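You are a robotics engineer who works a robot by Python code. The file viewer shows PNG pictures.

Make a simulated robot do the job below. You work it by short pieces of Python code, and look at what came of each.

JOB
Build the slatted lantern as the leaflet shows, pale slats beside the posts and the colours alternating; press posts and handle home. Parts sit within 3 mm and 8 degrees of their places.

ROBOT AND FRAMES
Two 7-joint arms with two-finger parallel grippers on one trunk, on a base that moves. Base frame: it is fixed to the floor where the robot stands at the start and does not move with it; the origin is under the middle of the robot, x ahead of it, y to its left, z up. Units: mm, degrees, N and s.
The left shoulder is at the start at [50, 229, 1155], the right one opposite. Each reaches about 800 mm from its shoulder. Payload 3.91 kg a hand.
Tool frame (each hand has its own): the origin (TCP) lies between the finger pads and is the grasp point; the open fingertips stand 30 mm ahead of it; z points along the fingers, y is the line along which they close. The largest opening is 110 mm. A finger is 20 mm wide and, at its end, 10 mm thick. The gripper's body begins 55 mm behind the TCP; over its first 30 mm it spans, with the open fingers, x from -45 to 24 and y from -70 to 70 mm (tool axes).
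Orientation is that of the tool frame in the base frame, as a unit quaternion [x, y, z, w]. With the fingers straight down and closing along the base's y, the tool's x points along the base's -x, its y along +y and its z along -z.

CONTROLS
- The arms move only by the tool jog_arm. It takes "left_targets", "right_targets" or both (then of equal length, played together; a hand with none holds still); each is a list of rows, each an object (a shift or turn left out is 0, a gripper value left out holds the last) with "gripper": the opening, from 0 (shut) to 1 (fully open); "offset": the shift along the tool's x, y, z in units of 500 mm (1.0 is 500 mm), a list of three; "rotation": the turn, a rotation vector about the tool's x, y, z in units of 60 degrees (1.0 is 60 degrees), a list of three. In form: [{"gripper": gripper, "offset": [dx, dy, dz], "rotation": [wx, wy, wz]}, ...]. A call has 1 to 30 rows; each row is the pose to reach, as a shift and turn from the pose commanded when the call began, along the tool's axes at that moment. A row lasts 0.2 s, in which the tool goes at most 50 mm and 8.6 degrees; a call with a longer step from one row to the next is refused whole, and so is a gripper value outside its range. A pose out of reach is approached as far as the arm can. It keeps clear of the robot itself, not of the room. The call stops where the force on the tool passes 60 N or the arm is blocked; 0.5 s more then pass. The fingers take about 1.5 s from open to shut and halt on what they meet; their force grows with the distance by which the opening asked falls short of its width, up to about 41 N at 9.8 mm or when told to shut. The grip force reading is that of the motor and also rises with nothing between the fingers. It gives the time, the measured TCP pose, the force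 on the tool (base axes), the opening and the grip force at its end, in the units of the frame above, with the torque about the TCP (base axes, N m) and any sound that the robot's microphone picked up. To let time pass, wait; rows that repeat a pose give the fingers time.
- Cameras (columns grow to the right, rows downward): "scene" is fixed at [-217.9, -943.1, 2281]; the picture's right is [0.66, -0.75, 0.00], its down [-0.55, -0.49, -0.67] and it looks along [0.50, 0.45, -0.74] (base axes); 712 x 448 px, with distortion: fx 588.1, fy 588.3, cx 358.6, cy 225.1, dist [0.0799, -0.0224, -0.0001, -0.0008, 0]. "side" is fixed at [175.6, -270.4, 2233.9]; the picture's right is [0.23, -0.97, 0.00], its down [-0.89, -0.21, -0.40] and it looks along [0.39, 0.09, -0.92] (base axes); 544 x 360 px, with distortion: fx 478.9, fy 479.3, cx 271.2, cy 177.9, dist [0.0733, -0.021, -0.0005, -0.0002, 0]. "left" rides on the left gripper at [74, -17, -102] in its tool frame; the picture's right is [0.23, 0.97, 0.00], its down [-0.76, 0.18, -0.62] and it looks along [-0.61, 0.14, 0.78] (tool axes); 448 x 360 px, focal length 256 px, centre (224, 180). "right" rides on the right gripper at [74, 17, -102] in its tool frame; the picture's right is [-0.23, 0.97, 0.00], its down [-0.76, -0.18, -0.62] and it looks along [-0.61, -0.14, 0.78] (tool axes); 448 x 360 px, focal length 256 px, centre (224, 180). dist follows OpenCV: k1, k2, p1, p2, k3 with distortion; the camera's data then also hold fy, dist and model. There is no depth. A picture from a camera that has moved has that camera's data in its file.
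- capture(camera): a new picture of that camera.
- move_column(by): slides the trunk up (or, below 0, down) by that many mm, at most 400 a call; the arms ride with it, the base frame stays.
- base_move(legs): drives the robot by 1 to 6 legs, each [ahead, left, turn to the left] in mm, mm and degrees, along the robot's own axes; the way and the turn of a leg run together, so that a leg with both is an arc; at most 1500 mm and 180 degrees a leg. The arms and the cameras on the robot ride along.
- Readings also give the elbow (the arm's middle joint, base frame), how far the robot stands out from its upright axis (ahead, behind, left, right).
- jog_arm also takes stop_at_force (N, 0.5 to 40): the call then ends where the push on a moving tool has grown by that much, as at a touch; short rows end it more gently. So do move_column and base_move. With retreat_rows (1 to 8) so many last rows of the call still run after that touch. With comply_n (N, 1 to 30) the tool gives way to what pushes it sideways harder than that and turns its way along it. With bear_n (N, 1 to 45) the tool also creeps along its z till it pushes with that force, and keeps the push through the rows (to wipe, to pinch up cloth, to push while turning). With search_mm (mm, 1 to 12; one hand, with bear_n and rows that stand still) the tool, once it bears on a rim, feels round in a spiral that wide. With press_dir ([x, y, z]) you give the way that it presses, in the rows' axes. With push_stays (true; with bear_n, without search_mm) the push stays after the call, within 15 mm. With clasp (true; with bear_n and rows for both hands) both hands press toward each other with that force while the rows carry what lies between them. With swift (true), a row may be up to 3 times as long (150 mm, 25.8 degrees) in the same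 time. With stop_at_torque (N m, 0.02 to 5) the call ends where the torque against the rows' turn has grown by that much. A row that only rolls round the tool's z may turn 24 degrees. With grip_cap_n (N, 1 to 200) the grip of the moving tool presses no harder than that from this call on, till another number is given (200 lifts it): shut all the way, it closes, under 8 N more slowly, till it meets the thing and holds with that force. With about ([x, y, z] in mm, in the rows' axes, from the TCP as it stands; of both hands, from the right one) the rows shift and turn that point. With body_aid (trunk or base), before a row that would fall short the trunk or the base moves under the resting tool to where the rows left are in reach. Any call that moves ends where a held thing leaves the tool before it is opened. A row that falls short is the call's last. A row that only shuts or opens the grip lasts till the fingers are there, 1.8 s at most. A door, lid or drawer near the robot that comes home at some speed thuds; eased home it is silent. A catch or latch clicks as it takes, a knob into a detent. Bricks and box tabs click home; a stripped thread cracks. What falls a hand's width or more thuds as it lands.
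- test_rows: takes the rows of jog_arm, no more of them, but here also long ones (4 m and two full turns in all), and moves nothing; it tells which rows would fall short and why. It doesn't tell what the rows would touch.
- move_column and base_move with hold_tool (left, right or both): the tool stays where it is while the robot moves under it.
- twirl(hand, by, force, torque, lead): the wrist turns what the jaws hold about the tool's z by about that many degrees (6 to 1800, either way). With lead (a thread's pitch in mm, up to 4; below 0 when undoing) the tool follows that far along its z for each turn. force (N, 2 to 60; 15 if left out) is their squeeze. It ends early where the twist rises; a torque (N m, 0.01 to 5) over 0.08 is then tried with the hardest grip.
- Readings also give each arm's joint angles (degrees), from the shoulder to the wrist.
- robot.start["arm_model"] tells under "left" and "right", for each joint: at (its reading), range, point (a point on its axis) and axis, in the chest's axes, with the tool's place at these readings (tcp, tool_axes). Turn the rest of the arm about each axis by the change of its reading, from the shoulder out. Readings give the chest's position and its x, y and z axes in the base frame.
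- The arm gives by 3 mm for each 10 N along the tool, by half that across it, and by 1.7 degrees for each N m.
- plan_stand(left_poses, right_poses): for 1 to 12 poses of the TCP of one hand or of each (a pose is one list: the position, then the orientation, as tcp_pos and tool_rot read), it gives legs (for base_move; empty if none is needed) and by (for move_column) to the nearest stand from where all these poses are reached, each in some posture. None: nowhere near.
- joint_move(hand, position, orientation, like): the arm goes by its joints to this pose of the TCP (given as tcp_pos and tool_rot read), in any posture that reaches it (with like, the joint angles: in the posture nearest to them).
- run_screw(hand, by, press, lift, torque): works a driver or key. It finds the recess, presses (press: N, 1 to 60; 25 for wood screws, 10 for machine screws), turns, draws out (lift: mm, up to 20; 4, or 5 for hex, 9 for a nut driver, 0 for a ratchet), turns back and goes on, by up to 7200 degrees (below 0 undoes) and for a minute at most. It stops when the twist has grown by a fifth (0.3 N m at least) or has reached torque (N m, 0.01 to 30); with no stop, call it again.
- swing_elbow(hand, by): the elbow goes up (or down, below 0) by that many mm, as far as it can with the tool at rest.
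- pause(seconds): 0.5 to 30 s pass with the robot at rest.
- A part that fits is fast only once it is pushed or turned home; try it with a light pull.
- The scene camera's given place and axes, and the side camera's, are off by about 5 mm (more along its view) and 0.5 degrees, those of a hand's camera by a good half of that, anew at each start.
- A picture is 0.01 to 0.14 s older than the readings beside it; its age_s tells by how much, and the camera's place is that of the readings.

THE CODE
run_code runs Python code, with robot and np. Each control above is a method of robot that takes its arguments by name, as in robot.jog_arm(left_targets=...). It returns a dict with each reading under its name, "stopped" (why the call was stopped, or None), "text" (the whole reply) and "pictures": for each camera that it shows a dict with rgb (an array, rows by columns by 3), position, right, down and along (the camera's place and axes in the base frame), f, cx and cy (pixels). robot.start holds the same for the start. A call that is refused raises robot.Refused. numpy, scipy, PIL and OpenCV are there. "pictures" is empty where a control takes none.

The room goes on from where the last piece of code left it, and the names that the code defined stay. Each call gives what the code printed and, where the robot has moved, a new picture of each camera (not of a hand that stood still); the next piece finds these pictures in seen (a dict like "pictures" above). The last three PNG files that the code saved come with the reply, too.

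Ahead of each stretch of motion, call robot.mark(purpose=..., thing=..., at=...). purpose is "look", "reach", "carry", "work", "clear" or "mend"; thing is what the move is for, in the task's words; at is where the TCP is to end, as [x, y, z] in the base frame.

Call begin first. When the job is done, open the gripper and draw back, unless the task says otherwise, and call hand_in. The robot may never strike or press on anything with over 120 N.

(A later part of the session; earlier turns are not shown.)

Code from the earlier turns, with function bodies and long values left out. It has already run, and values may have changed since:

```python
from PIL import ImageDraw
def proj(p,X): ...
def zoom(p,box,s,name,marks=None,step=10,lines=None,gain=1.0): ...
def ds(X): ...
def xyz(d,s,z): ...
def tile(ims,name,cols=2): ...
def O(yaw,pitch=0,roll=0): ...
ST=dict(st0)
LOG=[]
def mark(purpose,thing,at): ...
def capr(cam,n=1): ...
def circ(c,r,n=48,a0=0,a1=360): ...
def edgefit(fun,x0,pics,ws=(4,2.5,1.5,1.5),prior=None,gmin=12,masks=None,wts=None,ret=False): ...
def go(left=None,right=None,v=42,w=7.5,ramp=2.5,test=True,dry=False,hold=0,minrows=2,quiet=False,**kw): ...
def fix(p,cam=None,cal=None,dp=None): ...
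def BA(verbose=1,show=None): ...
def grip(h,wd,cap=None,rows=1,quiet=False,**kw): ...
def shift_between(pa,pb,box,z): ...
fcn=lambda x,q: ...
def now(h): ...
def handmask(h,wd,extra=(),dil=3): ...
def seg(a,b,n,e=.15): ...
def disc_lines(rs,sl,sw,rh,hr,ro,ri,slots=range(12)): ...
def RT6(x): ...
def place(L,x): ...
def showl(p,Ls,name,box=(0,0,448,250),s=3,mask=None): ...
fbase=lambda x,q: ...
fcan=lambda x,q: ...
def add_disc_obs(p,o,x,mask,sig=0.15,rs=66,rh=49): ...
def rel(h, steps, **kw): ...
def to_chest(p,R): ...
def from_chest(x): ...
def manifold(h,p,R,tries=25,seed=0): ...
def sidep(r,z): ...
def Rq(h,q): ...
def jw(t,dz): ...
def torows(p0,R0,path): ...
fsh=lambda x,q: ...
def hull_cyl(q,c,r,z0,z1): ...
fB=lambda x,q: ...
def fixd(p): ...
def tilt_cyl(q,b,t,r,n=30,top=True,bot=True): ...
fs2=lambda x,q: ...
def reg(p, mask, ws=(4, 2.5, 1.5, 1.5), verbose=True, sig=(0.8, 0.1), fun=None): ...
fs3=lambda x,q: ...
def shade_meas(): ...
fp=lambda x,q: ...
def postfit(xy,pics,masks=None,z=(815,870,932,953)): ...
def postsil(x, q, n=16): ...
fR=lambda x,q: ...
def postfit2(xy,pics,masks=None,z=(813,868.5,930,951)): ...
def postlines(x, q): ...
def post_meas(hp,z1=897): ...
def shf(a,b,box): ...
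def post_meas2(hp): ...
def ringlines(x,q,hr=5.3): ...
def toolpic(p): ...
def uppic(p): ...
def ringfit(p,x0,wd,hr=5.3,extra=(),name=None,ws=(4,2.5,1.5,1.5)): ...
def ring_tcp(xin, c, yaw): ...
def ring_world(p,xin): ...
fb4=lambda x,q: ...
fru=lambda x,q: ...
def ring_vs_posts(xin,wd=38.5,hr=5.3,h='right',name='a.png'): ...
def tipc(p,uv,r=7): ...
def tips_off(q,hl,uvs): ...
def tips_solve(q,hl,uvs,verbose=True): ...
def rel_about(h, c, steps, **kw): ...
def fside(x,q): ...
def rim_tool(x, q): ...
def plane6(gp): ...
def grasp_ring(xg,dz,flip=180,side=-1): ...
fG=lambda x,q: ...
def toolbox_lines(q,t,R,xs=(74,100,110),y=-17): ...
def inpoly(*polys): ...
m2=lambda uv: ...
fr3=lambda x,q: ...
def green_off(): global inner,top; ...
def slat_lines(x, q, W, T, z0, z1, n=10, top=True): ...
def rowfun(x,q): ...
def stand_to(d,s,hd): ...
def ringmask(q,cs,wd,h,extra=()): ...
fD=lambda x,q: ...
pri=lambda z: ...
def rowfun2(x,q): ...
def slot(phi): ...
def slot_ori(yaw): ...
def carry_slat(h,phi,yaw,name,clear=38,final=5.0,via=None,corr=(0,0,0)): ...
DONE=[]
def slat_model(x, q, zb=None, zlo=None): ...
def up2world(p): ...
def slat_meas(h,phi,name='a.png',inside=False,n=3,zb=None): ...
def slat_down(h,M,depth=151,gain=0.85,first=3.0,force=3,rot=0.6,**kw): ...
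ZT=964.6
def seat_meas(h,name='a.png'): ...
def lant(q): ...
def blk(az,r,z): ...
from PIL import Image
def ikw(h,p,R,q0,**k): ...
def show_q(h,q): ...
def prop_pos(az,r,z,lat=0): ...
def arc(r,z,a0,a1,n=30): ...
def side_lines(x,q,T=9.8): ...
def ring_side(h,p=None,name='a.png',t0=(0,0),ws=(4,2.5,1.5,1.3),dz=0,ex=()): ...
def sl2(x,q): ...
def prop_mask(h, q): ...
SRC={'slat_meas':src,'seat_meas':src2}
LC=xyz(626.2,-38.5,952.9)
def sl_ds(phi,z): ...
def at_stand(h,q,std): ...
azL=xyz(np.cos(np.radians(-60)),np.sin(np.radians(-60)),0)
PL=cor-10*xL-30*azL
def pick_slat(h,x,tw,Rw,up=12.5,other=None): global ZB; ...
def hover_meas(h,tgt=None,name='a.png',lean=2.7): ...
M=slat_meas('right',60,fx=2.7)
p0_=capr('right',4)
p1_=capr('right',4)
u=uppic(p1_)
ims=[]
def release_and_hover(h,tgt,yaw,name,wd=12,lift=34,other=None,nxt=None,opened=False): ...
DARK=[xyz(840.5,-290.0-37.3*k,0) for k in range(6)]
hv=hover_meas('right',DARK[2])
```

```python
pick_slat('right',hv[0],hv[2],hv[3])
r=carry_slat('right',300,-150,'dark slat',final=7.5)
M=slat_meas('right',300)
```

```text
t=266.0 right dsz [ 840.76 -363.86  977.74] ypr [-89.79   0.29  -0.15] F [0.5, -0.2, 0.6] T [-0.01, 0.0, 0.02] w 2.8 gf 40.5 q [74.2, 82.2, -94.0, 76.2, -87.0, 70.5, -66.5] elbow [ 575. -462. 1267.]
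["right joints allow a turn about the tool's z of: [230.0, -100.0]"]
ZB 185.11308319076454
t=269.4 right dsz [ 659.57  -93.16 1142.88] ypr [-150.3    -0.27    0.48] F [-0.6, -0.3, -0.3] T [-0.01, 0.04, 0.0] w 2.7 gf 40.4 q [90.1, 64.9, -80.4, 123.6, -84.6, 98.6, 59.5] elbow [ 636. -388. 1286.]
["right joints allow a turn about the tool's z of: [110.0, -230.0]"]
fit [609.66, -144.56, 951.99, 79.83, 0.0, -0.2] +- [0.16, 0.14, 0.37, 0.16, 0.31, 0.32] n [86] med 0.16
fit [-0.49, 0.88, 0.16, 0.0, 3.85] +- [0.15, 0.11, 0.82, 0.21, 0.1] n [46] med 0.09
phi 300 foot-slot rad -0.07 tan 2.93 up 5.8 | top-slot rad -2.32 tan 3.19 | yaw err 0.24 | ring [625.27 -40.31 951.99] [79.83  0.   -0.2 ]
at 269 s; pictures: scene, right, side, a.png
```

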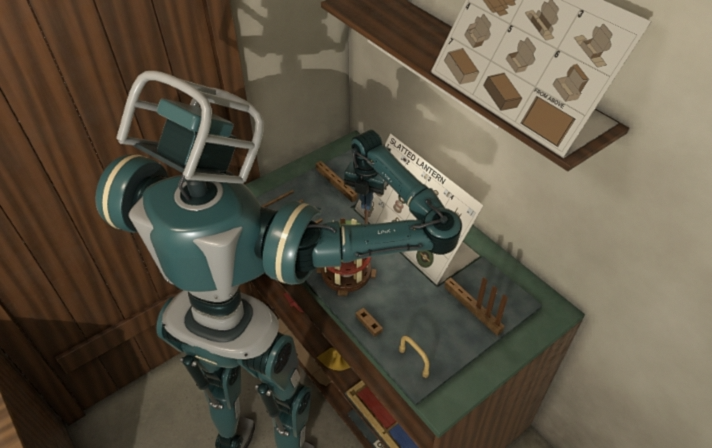

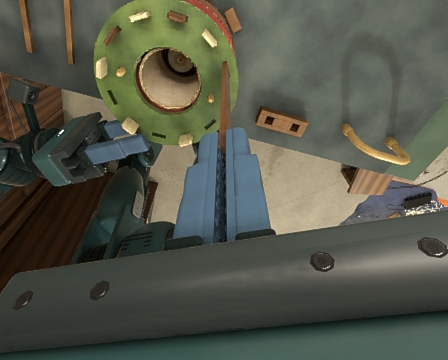

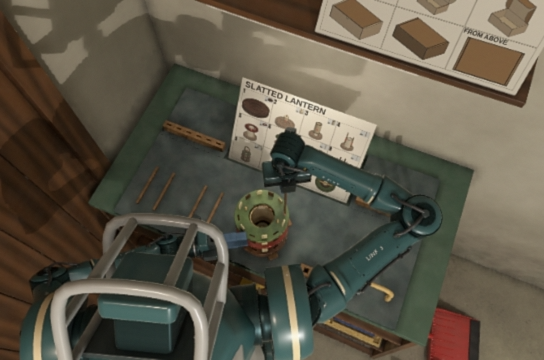

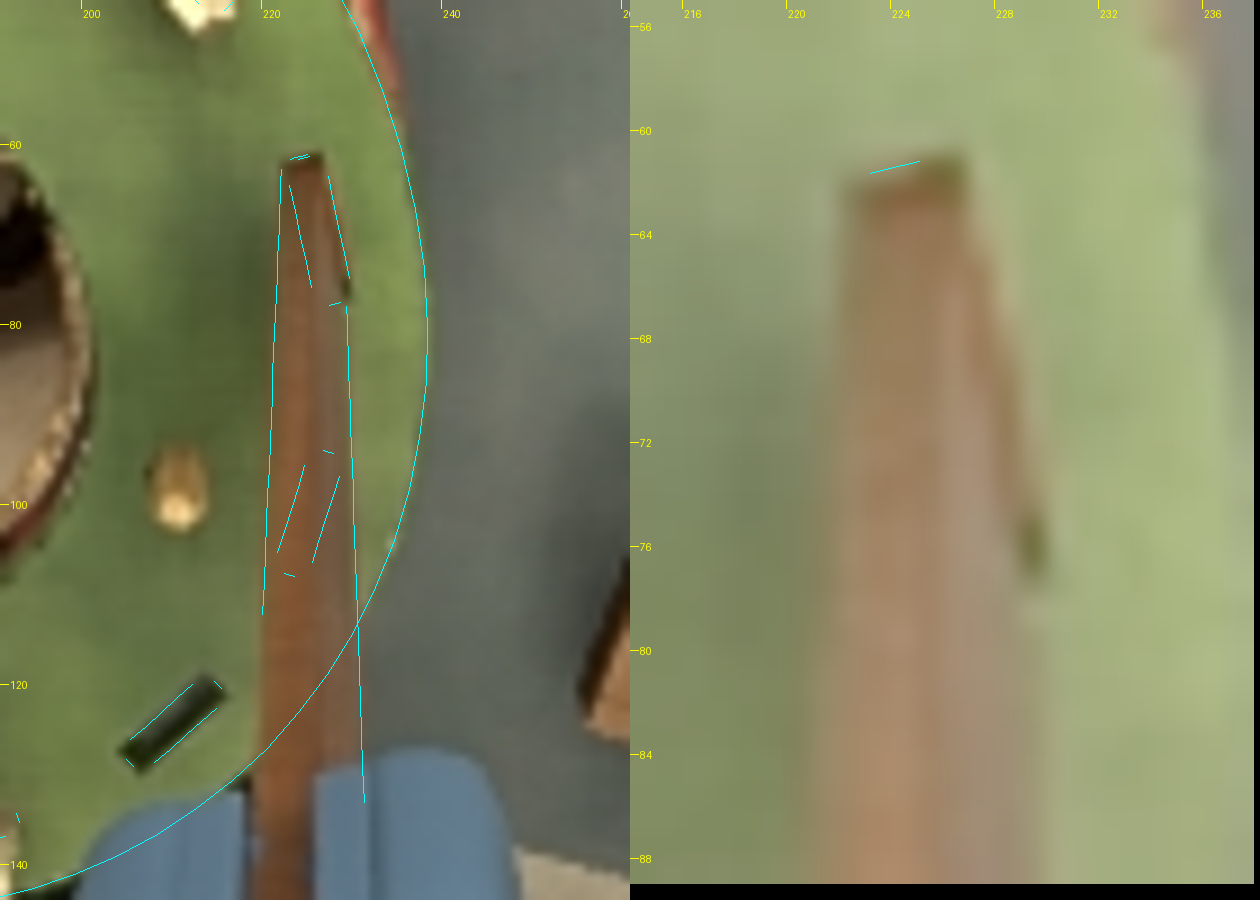

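```python
p=capr('right',10)
def dump(p,us,vs):
    for v in vs: print(v,' '.join('%3d,%3d,%3d |'%tuple(p['rgb'][v,u]) for u in us))
dump(p,range(221,229),range(59,70))
im=Image.fromarray(p['rgb']).crop((214,54,238,84)).resize((24*28,30*28),Image.NEAREST); im=Image.fromarray(np.clip(np.array(im).astype(float)*1.8,0,255).astype(np.uint8)); im.save('a.png')
```

```text
59 106,120, 69 | 111,125, 73 | 114,128, 76 | 113,127, 75 | 112,126, 74 | 115,129, 75 | 115,131, 75 | 112,129, 71 |
60 106,119, 70 | 112,123, 75 | 117,125, 78 | 118,124, 77 | 117,122, 75 | 108,116, 67 | 116,130, 76 | 112,128, 71 |
61 105,116, 71 | 102,106, 64 | 104, 99, 61 |  98, 86, 50 |  73, 62, 25 |  73, 68, 27 | 122,129, 79 | 116,132, 76 |
62 107,115, 73 |  84, 81, 44 |  78, 59, 28 |  80, 52, 24 |  79, 52, 22 |  80, 62, 26 | 120,118, 73 | 121,133, 78 |
63 109,113, 74 |  91, 82, 48 |  87, 62, 33 |  95, 62, 36 |  98, 64, 37 |  97, 70, 38 | 124,113, 71 | 126,132, 80 |
64 104,108, 69 |  92, 81, 47 |  94, 70, 40 | 100, 69, 41 | 100, 66, 38 | 103, 71, 40 | 119,100, 61 | 126,127, 77 |
65 103,105, 68 |  92, 80, 46 |  94, 70, 39 | 101, 72, 42 | 100, 69, 40 | 109, 76, 46 | 107, 82, 46 | 129,124, 78 |
66 101,102, 65 |  91, 78, 44 |  96, 72, 41 | 101, 73, 42 | 103, 72, 42 | 117, 83, 54 | 109, 80, 46 | 132,121, 78 |
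67  96, 95, 59 |  92, 77, 44 |  99, 75, 43 | 103, 75, 44 | 103, 74, 44 | 118, 86, 56 | 109, 76, 44 | 123,107, 67 |
68  93, 91, 57 |  96, 80, 47 | 102, 77, 44 | 104, 76, 45 | 104, 75, 45 | 117, 85, 57 | 107, 74, 44 | 113, 93, 55 |
69  90, 86, 53 |  97, 80, 47 | 103, 76, 44 | 103, 74, 43 | 104, 76, 45 | 117, 88, 59 | 109, 77, 49 | 104, 81, 46 |
at 269 s; pictures: a.png
```

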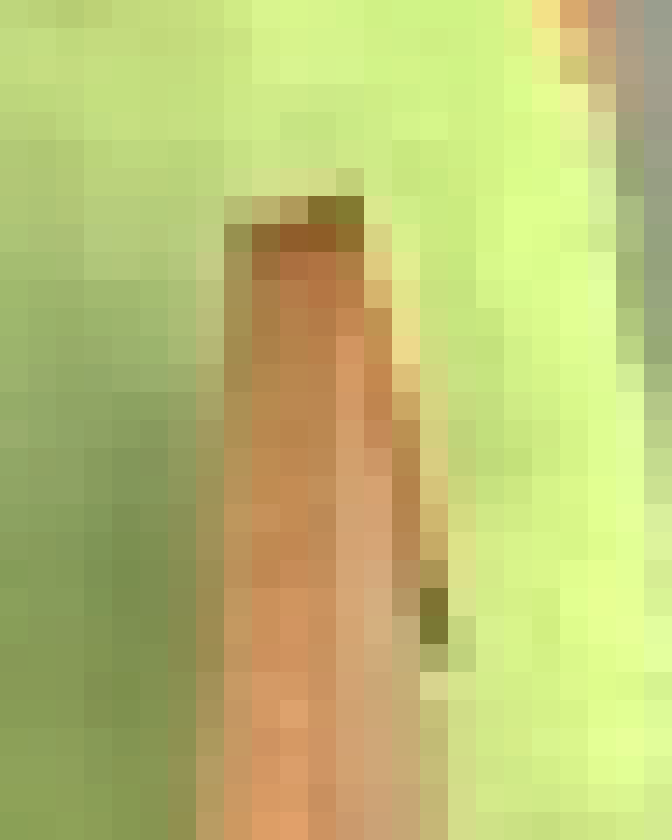

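```python
s_=SRC['slat_meas'].replace("fx=None):","fx=None,hard=False):").replace("prior=([0,0,0,0,3.8],[3,3,1.0,.3,.5])","prior=([fx or 0,0,0,0,3.8],[3,3,1.0,.3,.5])").replace("f=lambda x,qq: slat_model(x,qq,zb,zlo)","f=lambda x,qq: slat_model(np.r_[fx,x[1:]] if hard else x,qq,zb,zlo)")
exec(s_); SRC['slat_meas']=s_
M=slat_meas('right',300,fx=1.8,hard=True)
d=slat_down('right',M,depth=153,force=3.5,rot=0.65)
seat_meas('right','b.png')
```

```text
fit [609.66, -144.57, 951.97, 79.81, 0.03, -0.18] +- [0.16, 0.14, 0.38, 0.16, 0.31, 0.32] n [86] med 0.16
fit [1.8, 0.32, 0.27, 0.04, 3.97] +- [3.0, 0.11, 0.86, 0.22, 0.1] n [44] med 0.1
phi 300 foot-slot rad -0.64 tan 0.66 up 5.8 | top-slot rad -2.30 tan 3.10 | yaw err 0.25 | ring [625.27 -40.33 951.97] [79.81  0.03 -0.18]
t=276.7 right dsz [659.22 -95.71 988.03] ypr [-150.22    0.41   -0.28] F [0.1, -1.2, 0.3] T [-0.07, 0.05, -0.02] w 2.7 gf 41.0 q [73.5, 64.8, -92.3, 121.4, -105.4, 78.6, 58.6] elbow [ 632. -390. 1240.]
STOPPED stopped in row 24 (right hand): the force on the tool changed by as much as was asked; the commanded pose now lies on the row's line, as far along as the tool got
["right joints allow a turn about the tool's z of: [110.0, -230.0]", "stopped in row 24 (right hand): the force on the tool changed by as much as was asked; the commanded pose now lies on the row's line, as far along as the tool got"]
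foot below ring top: 149.1
fit [610.85, -142.19, 951.49, 80.84, -0.55, -0.3] +- [0.08, 0.13, 0.25, 0.13, 0.12, 0.16] n [65] med 0.13
ring [626.04 -37.78 951.49] [80.84 -0.55 -0.3 ] fingertips above ring 5.6
at 277 s; pictures: scene, right, side, a.png, b.png
```

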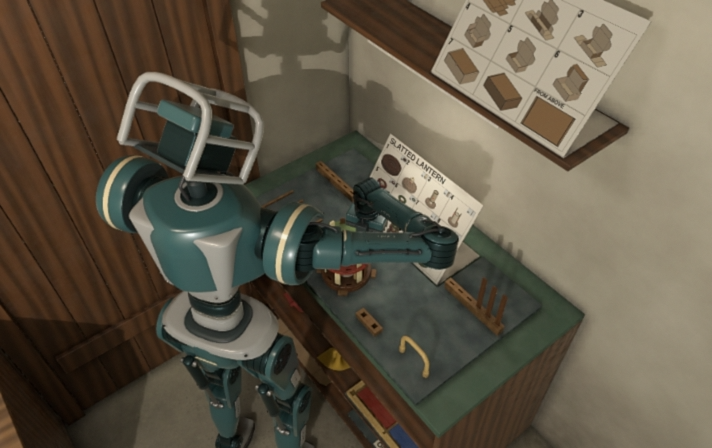

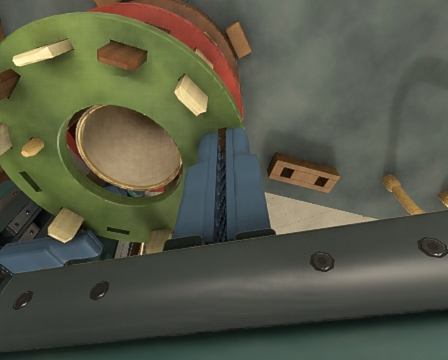

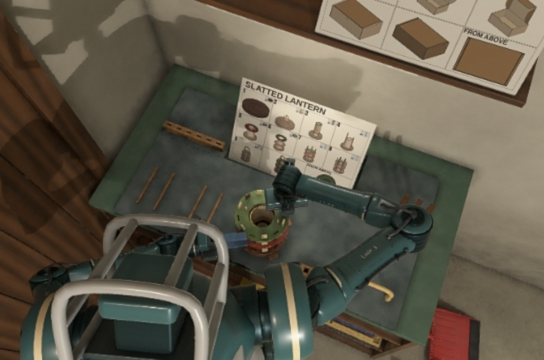

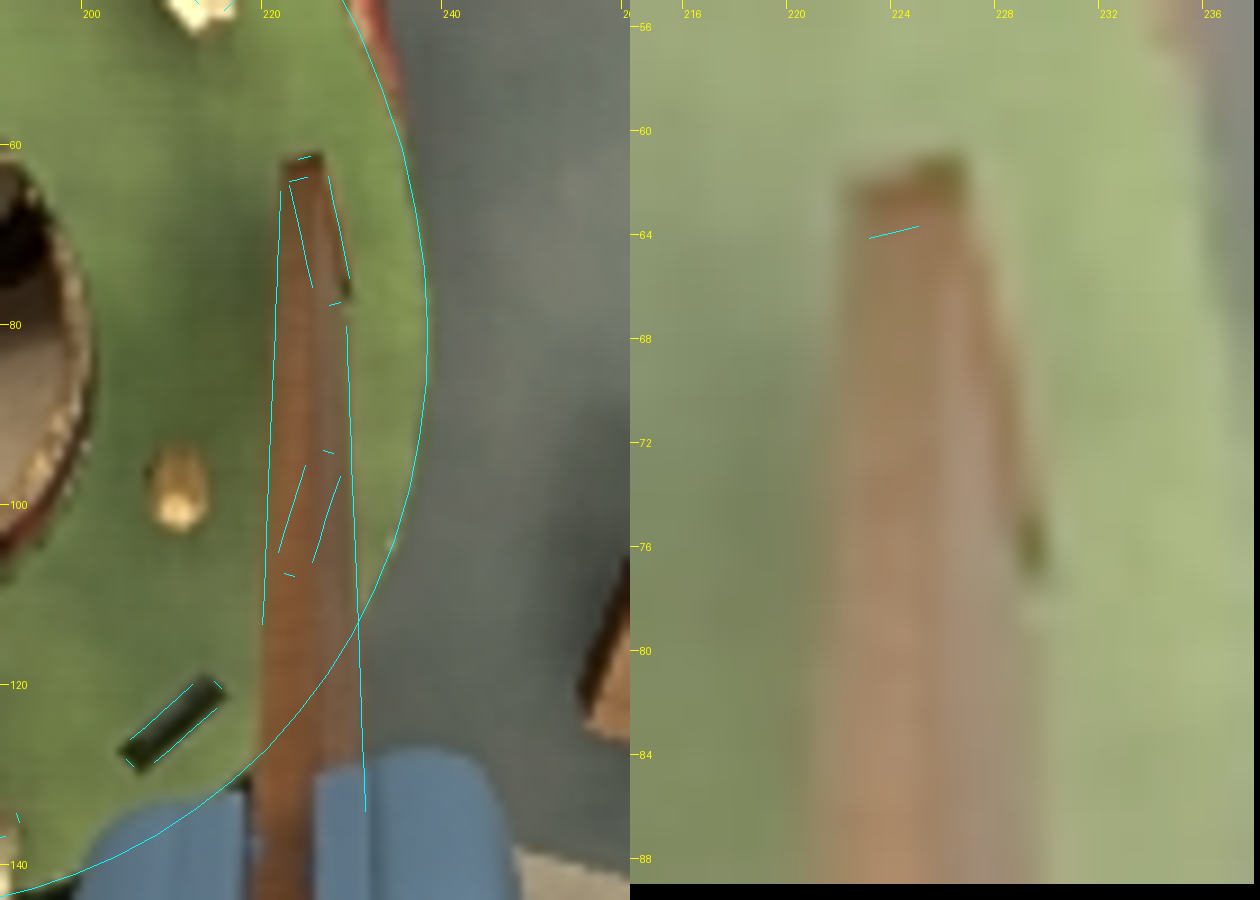

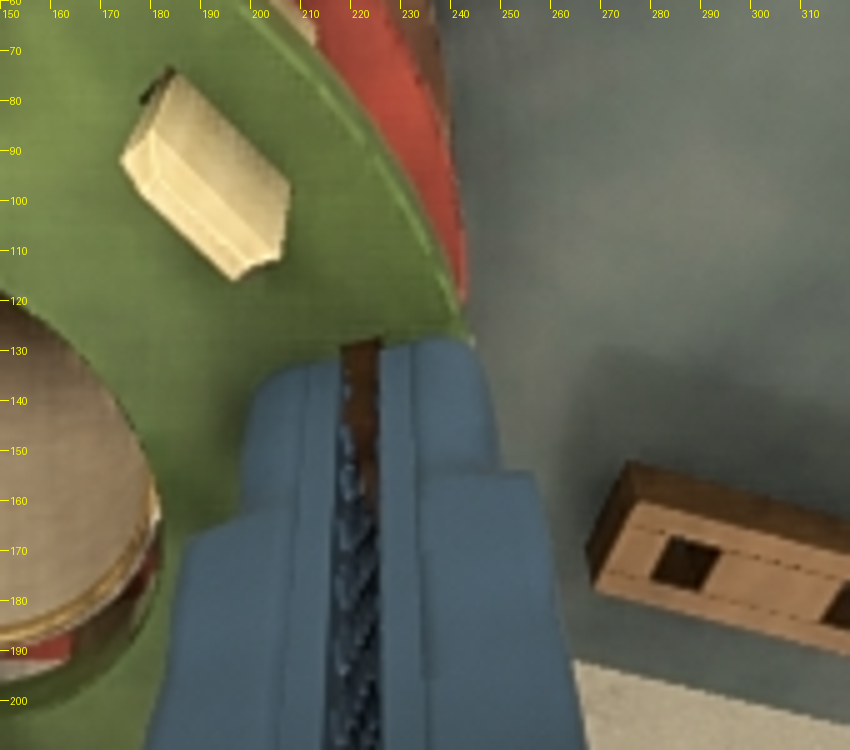

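```python
DONE.append(300)
pp,RR=now('left'); print(ds(pp))
oth=[(pp-azL*23,None,None,3),(pp-azL*23+[0,0,-23.0],None,None,3),(pp+azL*0.5+[0,0,-23.0],None)]
r=release_and_hover('right',DARK[3],-90,'dark slat',other=oth)
hv=hover_meas('right',DARK[3]); print(hv[:2])
pl=capr('left',2); q=fix(pl)
showl(q,side_lines([LC[0],LC[1],952.8,0,890.8,0],q),'b.png',box=(60,0,400,240),s=4)
```

```text
[537.1    1.19 929.67]
t=281.5 left dsz [534.85   3.96 907.75] ypr [-150.02   -0.02   89.57] F [-6.1, 8.2, 2.2] T [0.2, 0.13, 0.02] w 51.0 gf 0.0 q [32.5, 22.8, -87.0, 84.1, -6.7, 28.6, -50.5] elbow [ 227.  334. 1035.]
t=281.5 right dsz [ 839.85 -402.37 1005.33] ypr [-90.37  -0.12   0.26] F [-0.2, -0.1, 0.4] T [0.02, 0.0, -0.01] w 20.1 gf 0.1 q [69.6, 86.3, -84.7, 74.8, -87.5, 74.9, -71.3] elbow [ 558. -473. 1269.]
["left joints allow a turn about the tool's z of: [160.0, -270.0]", "right joints allow a turn about the tool's z of: [240.0, -100.0]"]
fit [-2.32, -0.98, 1.51] +- [0.1, 0.09, 0.16] n [42] med 0.08
x0 [-0.47 -0.71  2.7 ] slat top at [ 839.17 -400.37  965.12]
(array([-2.32, -0.98,  1.51]), 42)
at 281 s; pictures: scene, right, left, side, a.png, b.png
```

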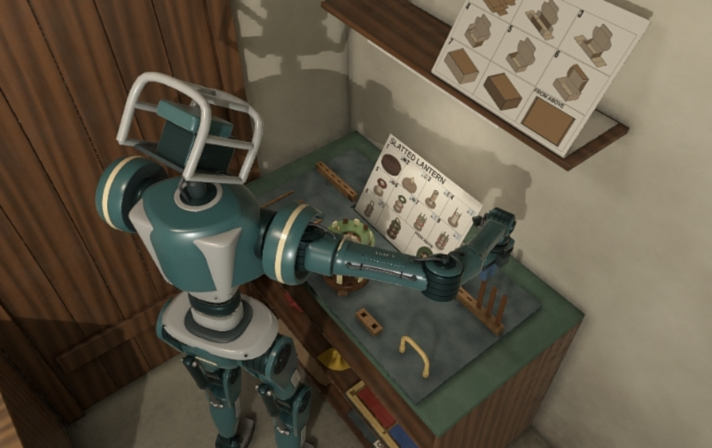

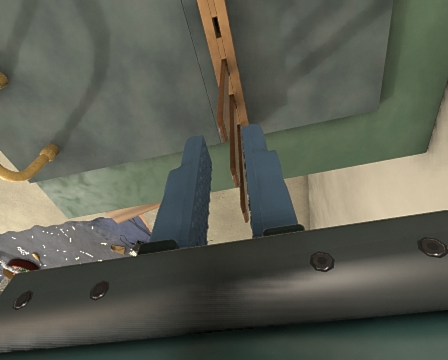

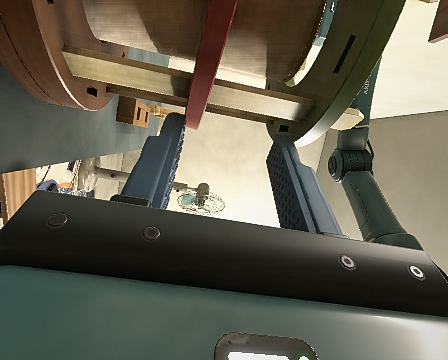

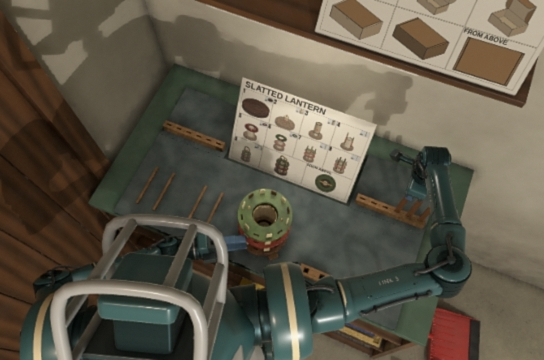

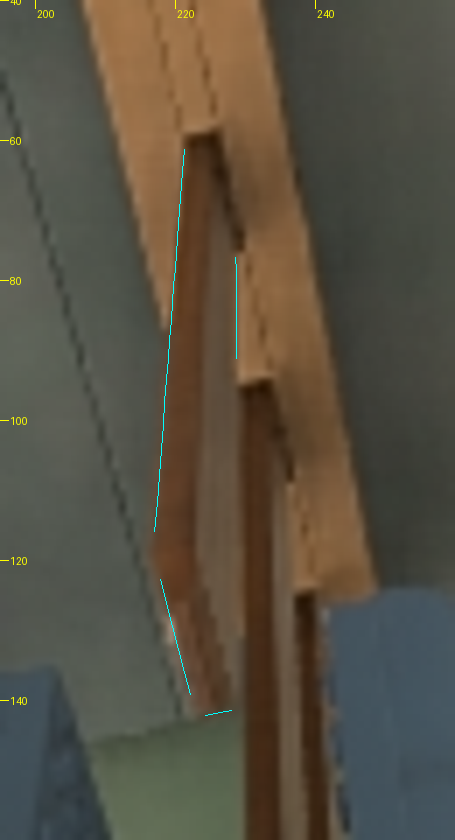

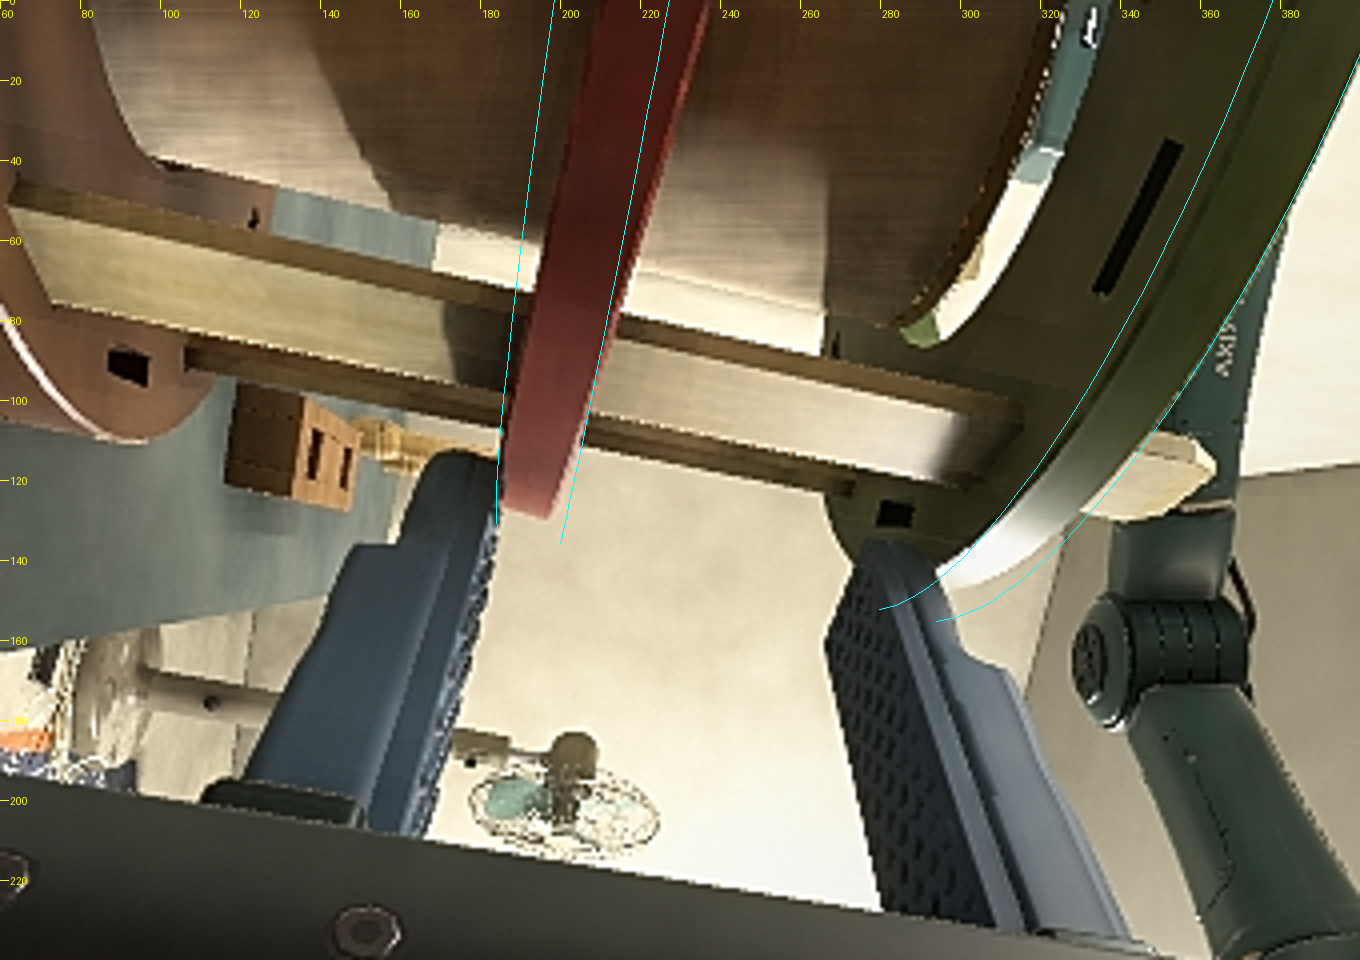

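```python
pl=capr('left',4); pd=capr('side',6); ps=capr('scene',4)
zoom(pl,(0,0,448,200),3,'a.png',step=20,gain=1.4)
qd=fix(pd); L=[circ([*LC[:2],z],r_,72) for z,r_ in ((952.8,77.5),(816.6,80))]
i1=showl(qd,L,None,box=(215,175,315,275),s=7); i2=zoom(pd,(215,175,315,275),7,None); tile([i1,i2],'b.png')
qs=fix(ps); i1=showl(qs,L,None,box=(300,205,400,305),s=7); i2=zoom(ps,(300,205,400,305),7,None); tile([i1,i2],'c.png')
print([ (round(l['time'],1),l.get('heard'),l.get('trunk travel left (down, up)'),l.get('left_tcp_pos'),l.get('left_contact_force')) for l in LOG[-14:]])
```

```text
[(244.6, None, [-503.0, 0.0], [530.1, -89.2, 927.4], [0.1, 0.4, 0.0]), (247.5, None, [-503.0, 0.0], [529.7, -89.1, 927.7], [0.4, 0.1, -0.6]), (248.5, None, [-503.0, 0.0], [529.8, -89.2, 928.1], [0.4, 0.0, -0.1]), (249.3, None, [-503.0, 0.0], [529.8, -89.1, 928.0], [0.1, 0.7, 0.1]), (252.9, None, [-503.0, 0.0], [529.7, -89.1, 928.1], [-0.3, 0.0, 0.1]), (259.8, None, [-506.0, -3.0], [529.8, -89.1, 928.0], [-0.2, -0.1, 0.5]), (261.2, None, [-506.0, -3.0], [529.8, -89.2, 928.0], [-0.3, -0.5, 0.3]), (264.4, None, [-506.0, -3.0], [529.8, -89.1, 928.0], [-0.1, -0.5, -0.1]), (265.4, None, [-506.0, -3.0], [530.1, -89.8, 929.0], [0.1, 0.2, -0.2]), (266.0, None, [-506.0, -3.0], [530.0, -89.8, 929.1], [-0.4, 0.2, 0.8]), (269.4, None, [-506.0, -3.0], [530.0, -89.8, 929.1], [-0.5, -0.5, 0.6]), (276.7, None, [-503.0, 0.0], [530.0, -89.8, 929.1], [-0.1, -0.5, -0.2]), (277.9, None, [-503.0, 0.0], [530.1, -89.8, 929.1], [0.2, 0.4, -0.3]), (281.5, None, [-503.0, 0.0], [527.5, -86.5, 907.8], [-6.1, 8.2, 2.2])]
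at 281 s; pictures: a.png, b.png, c.png
```

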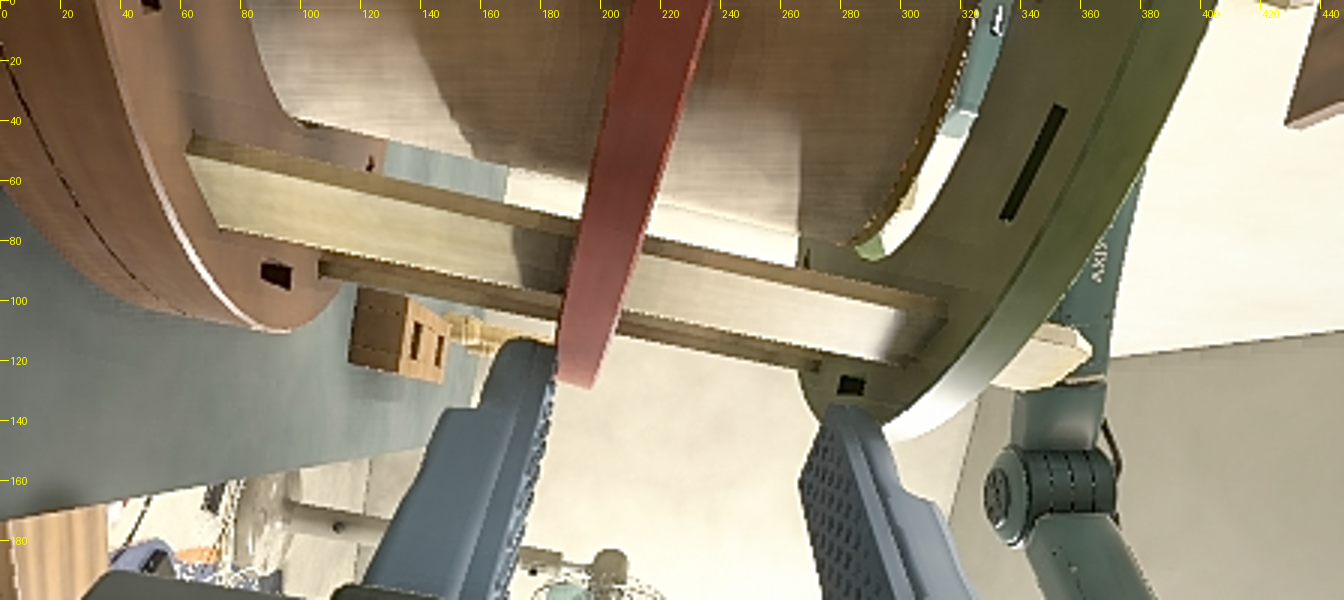

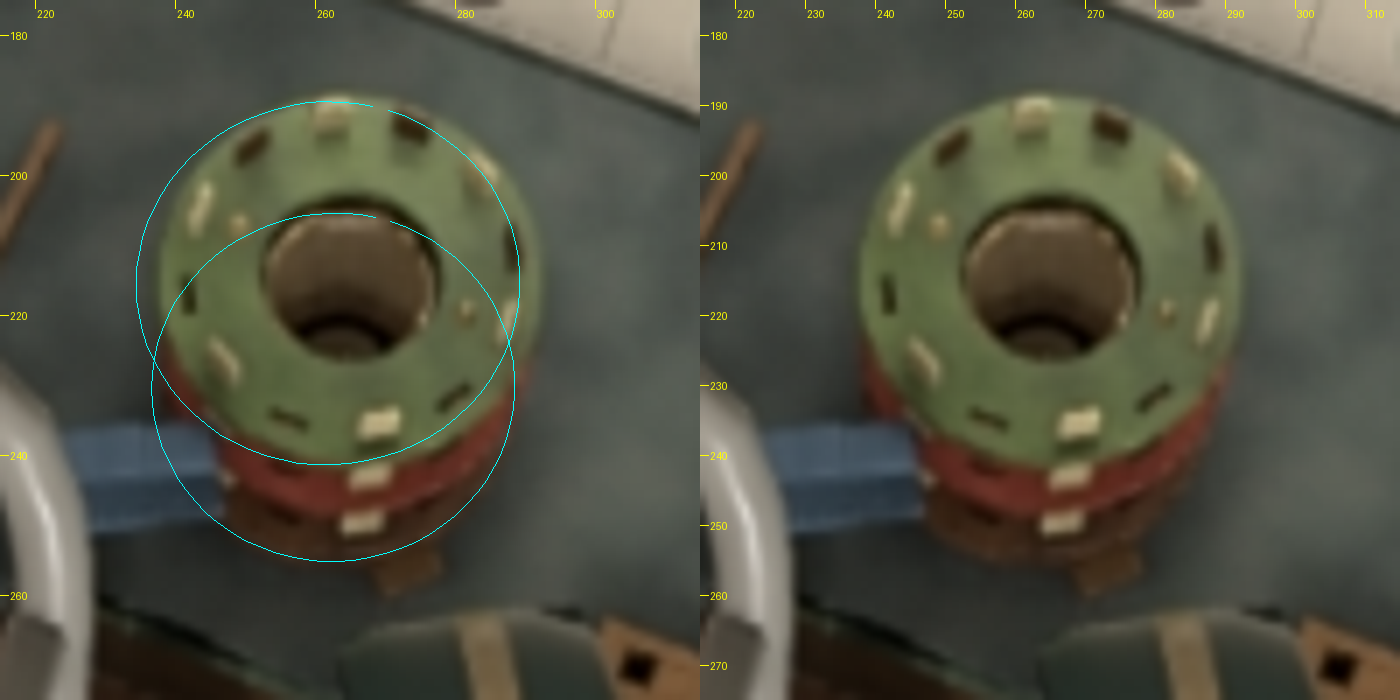

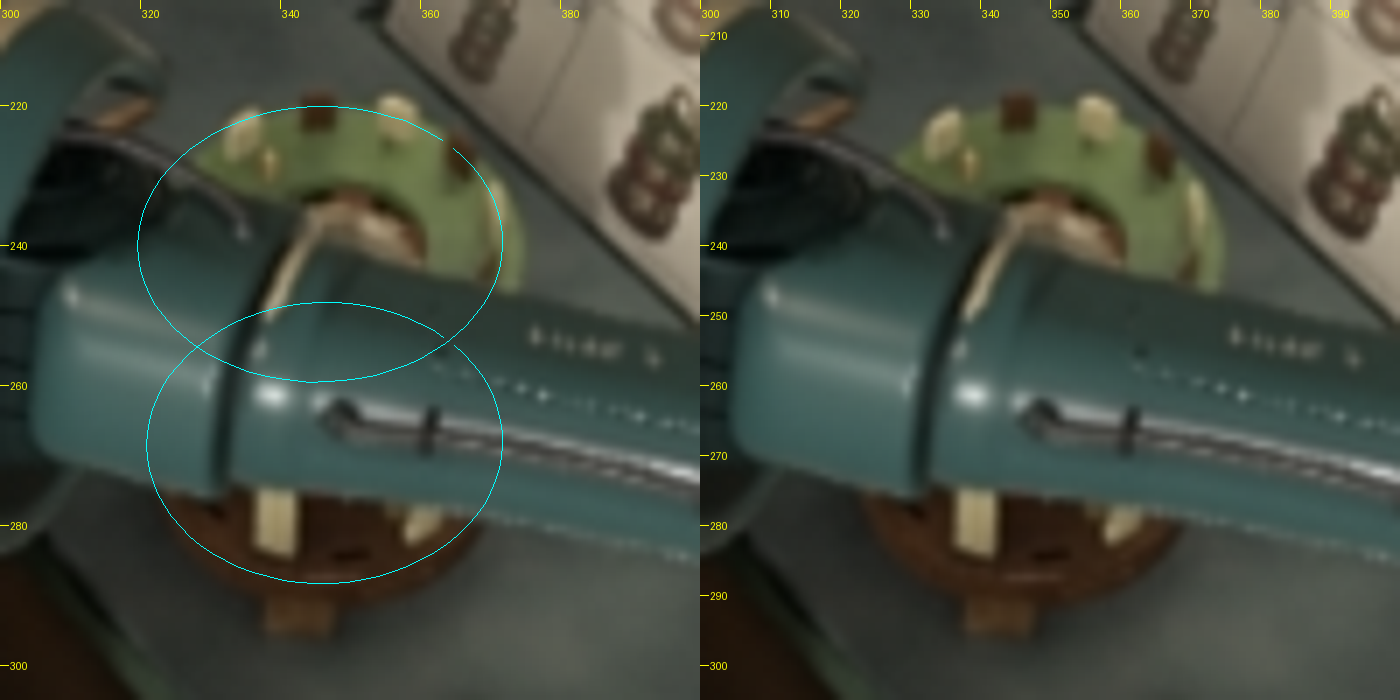

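```python
pp,RR=now('left')
mark('mend','let the lantern settle',pp-azL*21)
r=rel('left',[(-azL*25,)],v=2.6,ramp=1.5)
pl=capr('left',4); pd=capr('side',6); q=fix(pl)
showl(q,side_lines([LC[0],LC[1],952.8,0,890.8,0],q),'a.png',box=(0,0,448,200),s=3)
qd=fix(pd); i1=showl(qd,L,None,box=(215,175,315,275),s=7); i2=zoom(pd,(215,175,315,275),7,None); tile([i1,i2],'b.png')
print(r.get('heard'))
```

```text
t=284.6 left dsz [523.93  21.47 909.86] ypr [-150.04    0.06   90.04] F [0.0, 0.0, 0.0] T [0.02, 0.01, 0.01] w 51.5 gf 0.2 q [32.1, 26.2, -86.3, 86.1, -6.8, 30.4, -50.5] elbow [ 212.  345. 1039.]
["left joints allow a turn about the tool's z of: [160.0, -270.0]"]
None
at 285 s; pictures: scene, left, side, a.png, b.png
```

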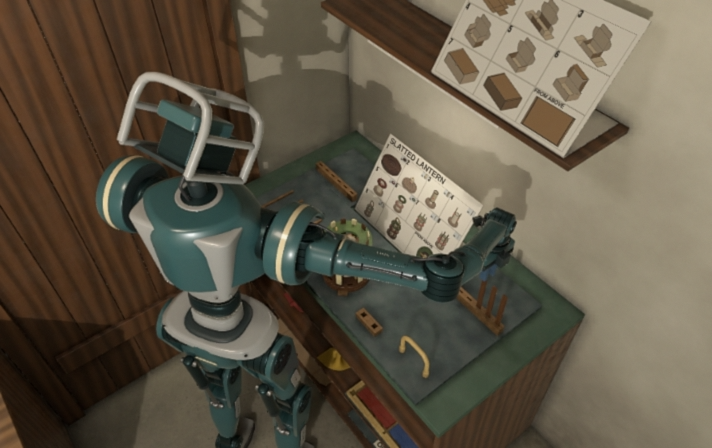

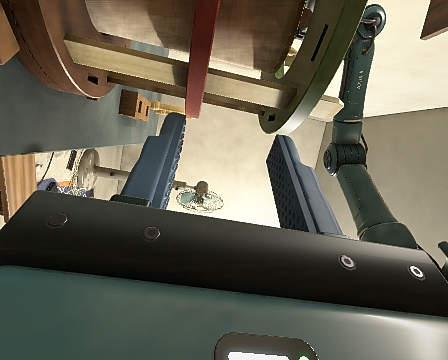

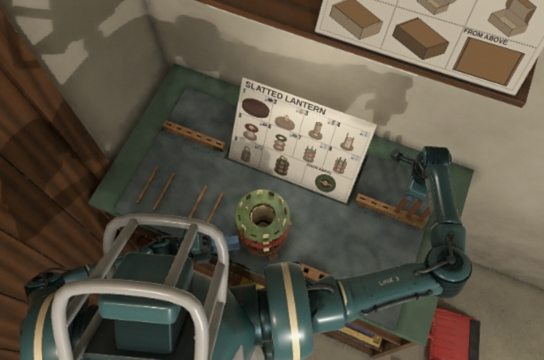

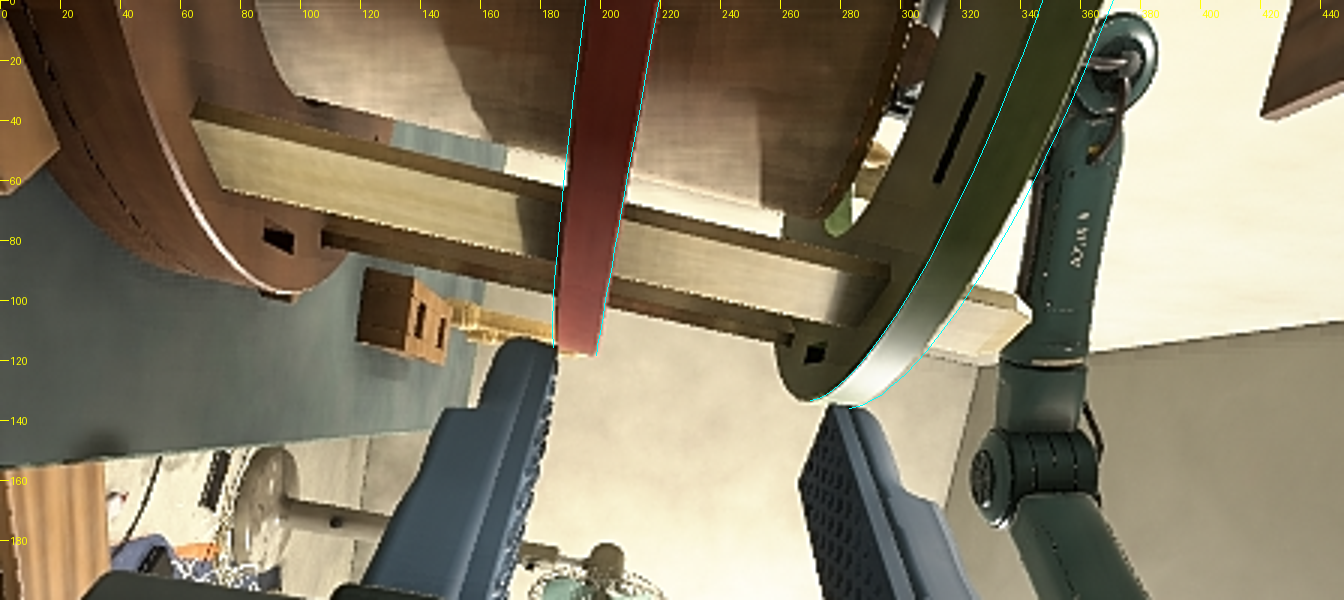

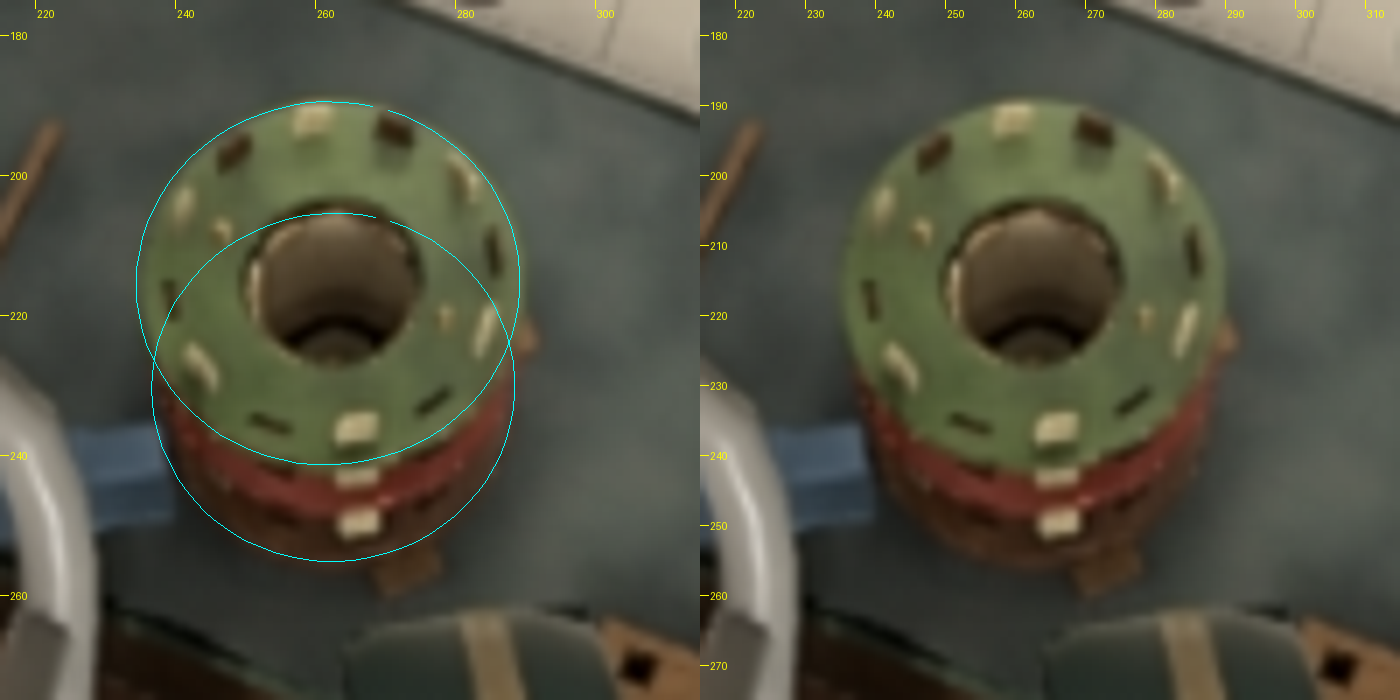

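```python
def ring_side(h,p=None,name='a.png',t0=(0,0),ws=(3,2,1.5,1.3),ex=()):
    p=p or capr(h,4); q=fix(p)
    def f(x,q): return side_lines([x[0],x[1],x[2]+62,x[3],x[2],x[4]],q)
    x0=[LC[0],LC[1],890.8,t0[0],t0[1]]
    x=edgefit(f,x0,[q],masks=[handmask(h,ST[h+'_gripper_width'],ex,dil=1)],ws=ws,gmin=4,prior=([LC[0],LC[1],890.8,0,0],[.5,.5,2,6,6]))
    tw,Rw=up2world(p); w=ST[h+'_gripper_width']; tip=tw+Rw.apply([0,0,-30])
    print('red top %.1f tilts(far down +) green %.2f red %.2f'%tuple(x[2:]),'tcp',ds(tw),'| under gaps g %.1f r %.1f'%(x[2]+62-9.8-(tip[2]+w/2+10.5),x[2]-9.8-(tip[2]-w/2)))
    if name: showl(q,f(x,q),name,box=(140,0,400,160),s=5)
    return x,tip
xr,tip=ring_side('left',pl)
print(ds(np.r_[xr[:2],0]), ST['left_tcp_pos'], now('left')[0])
```

```text
fit [610.69, -147.6, 890.96, 1.06, -0.09] +- [0.3, 0.52, 0.16, 0.37, 0.17] n [82] med 0.33
red top 891.0 tilts(far down +) green 1.06 red -0.09 tcp [523.18  21.8  910.11] | under gaps g -3.2 r -3.2
[626.79 -43.14   0.  ] [520.8, -67.1, 909.6] [520.12 -66.66 909.86]
at 285 s; pictures: a.png
```

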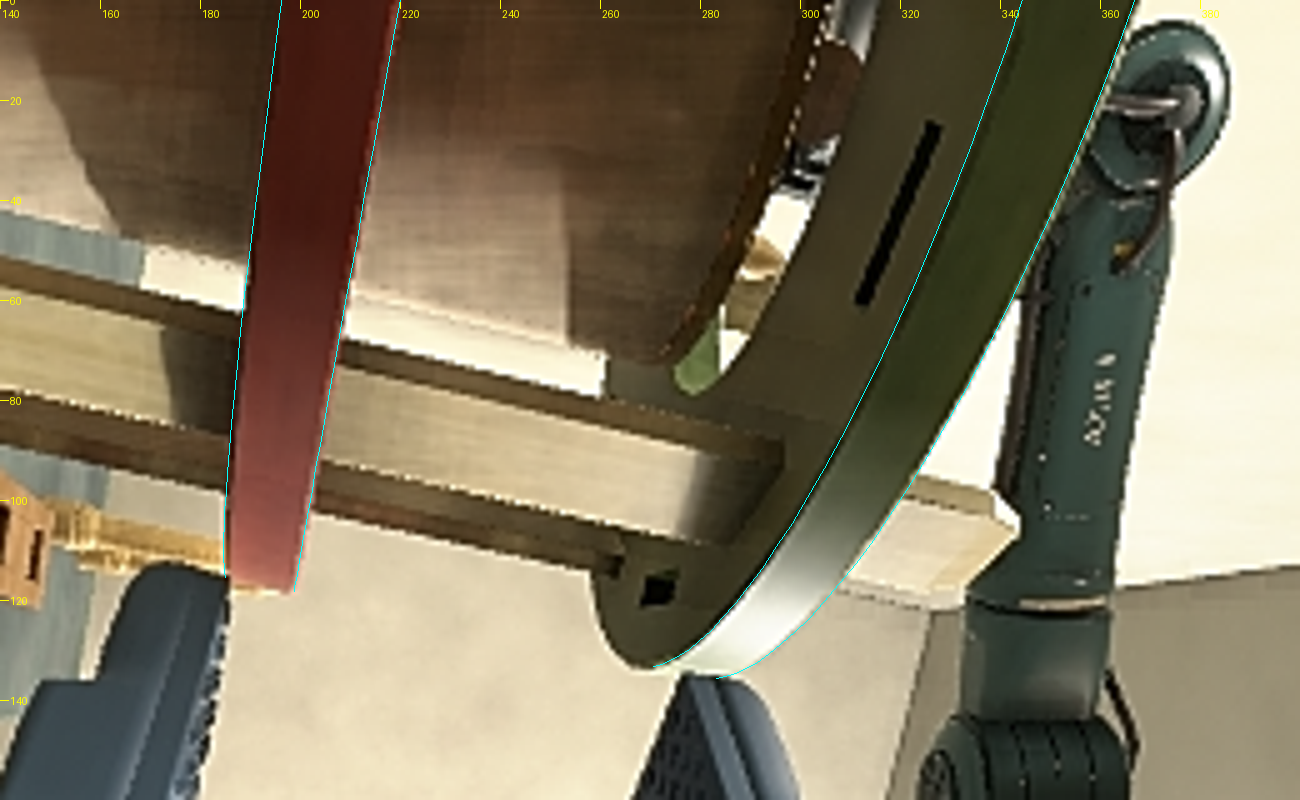

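```python
pl_,Rl_=now('left'); p,R=now('right'); x,_,tw,Rw=hv
dd=Rw.apply([x[0],x[1]+0.5*x[2],0])
mark('reach','dark slat',np.r_[p[:2]+dd[:2],ZT+12.5])
r=go(left=[(pl_+[0,0,-5.7],None,None,1.5),(np.r_[PL[:2],pl_[2]-5.7],None)],right=[(p+[dd[0],dd[1],-8],None,20),(np.r_[p[:2]+dd[:2],ZT+12.5],None,14)],v=5,ramp=1,stop_at_force=2.5)
pl=capr('left',4); xr,tip=ring_side('left',pl); zoom(pl,(0,0,448,200),3,'b.png',step=20,gain=1.4)
```

```text
t=287.0 left dsz [538.3    1.28 903.42] ypr [-150.02    0.1    90.04] F [-0.5, -0.3, 0.5] T [0.01, 0.02, -0.01] w 51.5 gf 0.1 q [31.9, 21.6, -86.3, 82.2, -7.3, 29.8, -50.5] elbow [ 230.  336. 1034.]
t=287.0 right dsz [ 841.08 -401.45  977.22] ypr [-90.35  -0.05   0.21] F [-1.0, -0.5, -0.2] T [-0.03, -0.02, 0.0] w 13.6 gf 0.1 q [66.6, 84.5, -86.2, 73.1, -86.5, 70.5, -71.6] elbow [ 564. -471. 1263.]
["left joints allow a turn about the tool's z of: [150.0, -270.0]", "right joints allow a turn about the tool's z of: [240.0, -100.0]"]
fit [613.37, -143.7, 890.81, 0.92, -0.08] +- [0.24, 0.31, 0.12, 0.2, 0.12] n [66] med 0.15
red top 890.8 tilts(far down +) green 0.92 red -0.08 tcp [538.29   1.92 904.24] | under gaps g 2.5 r 2.5
at 287 s; pictures: scene, right, left, side, a.png, b.png
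```

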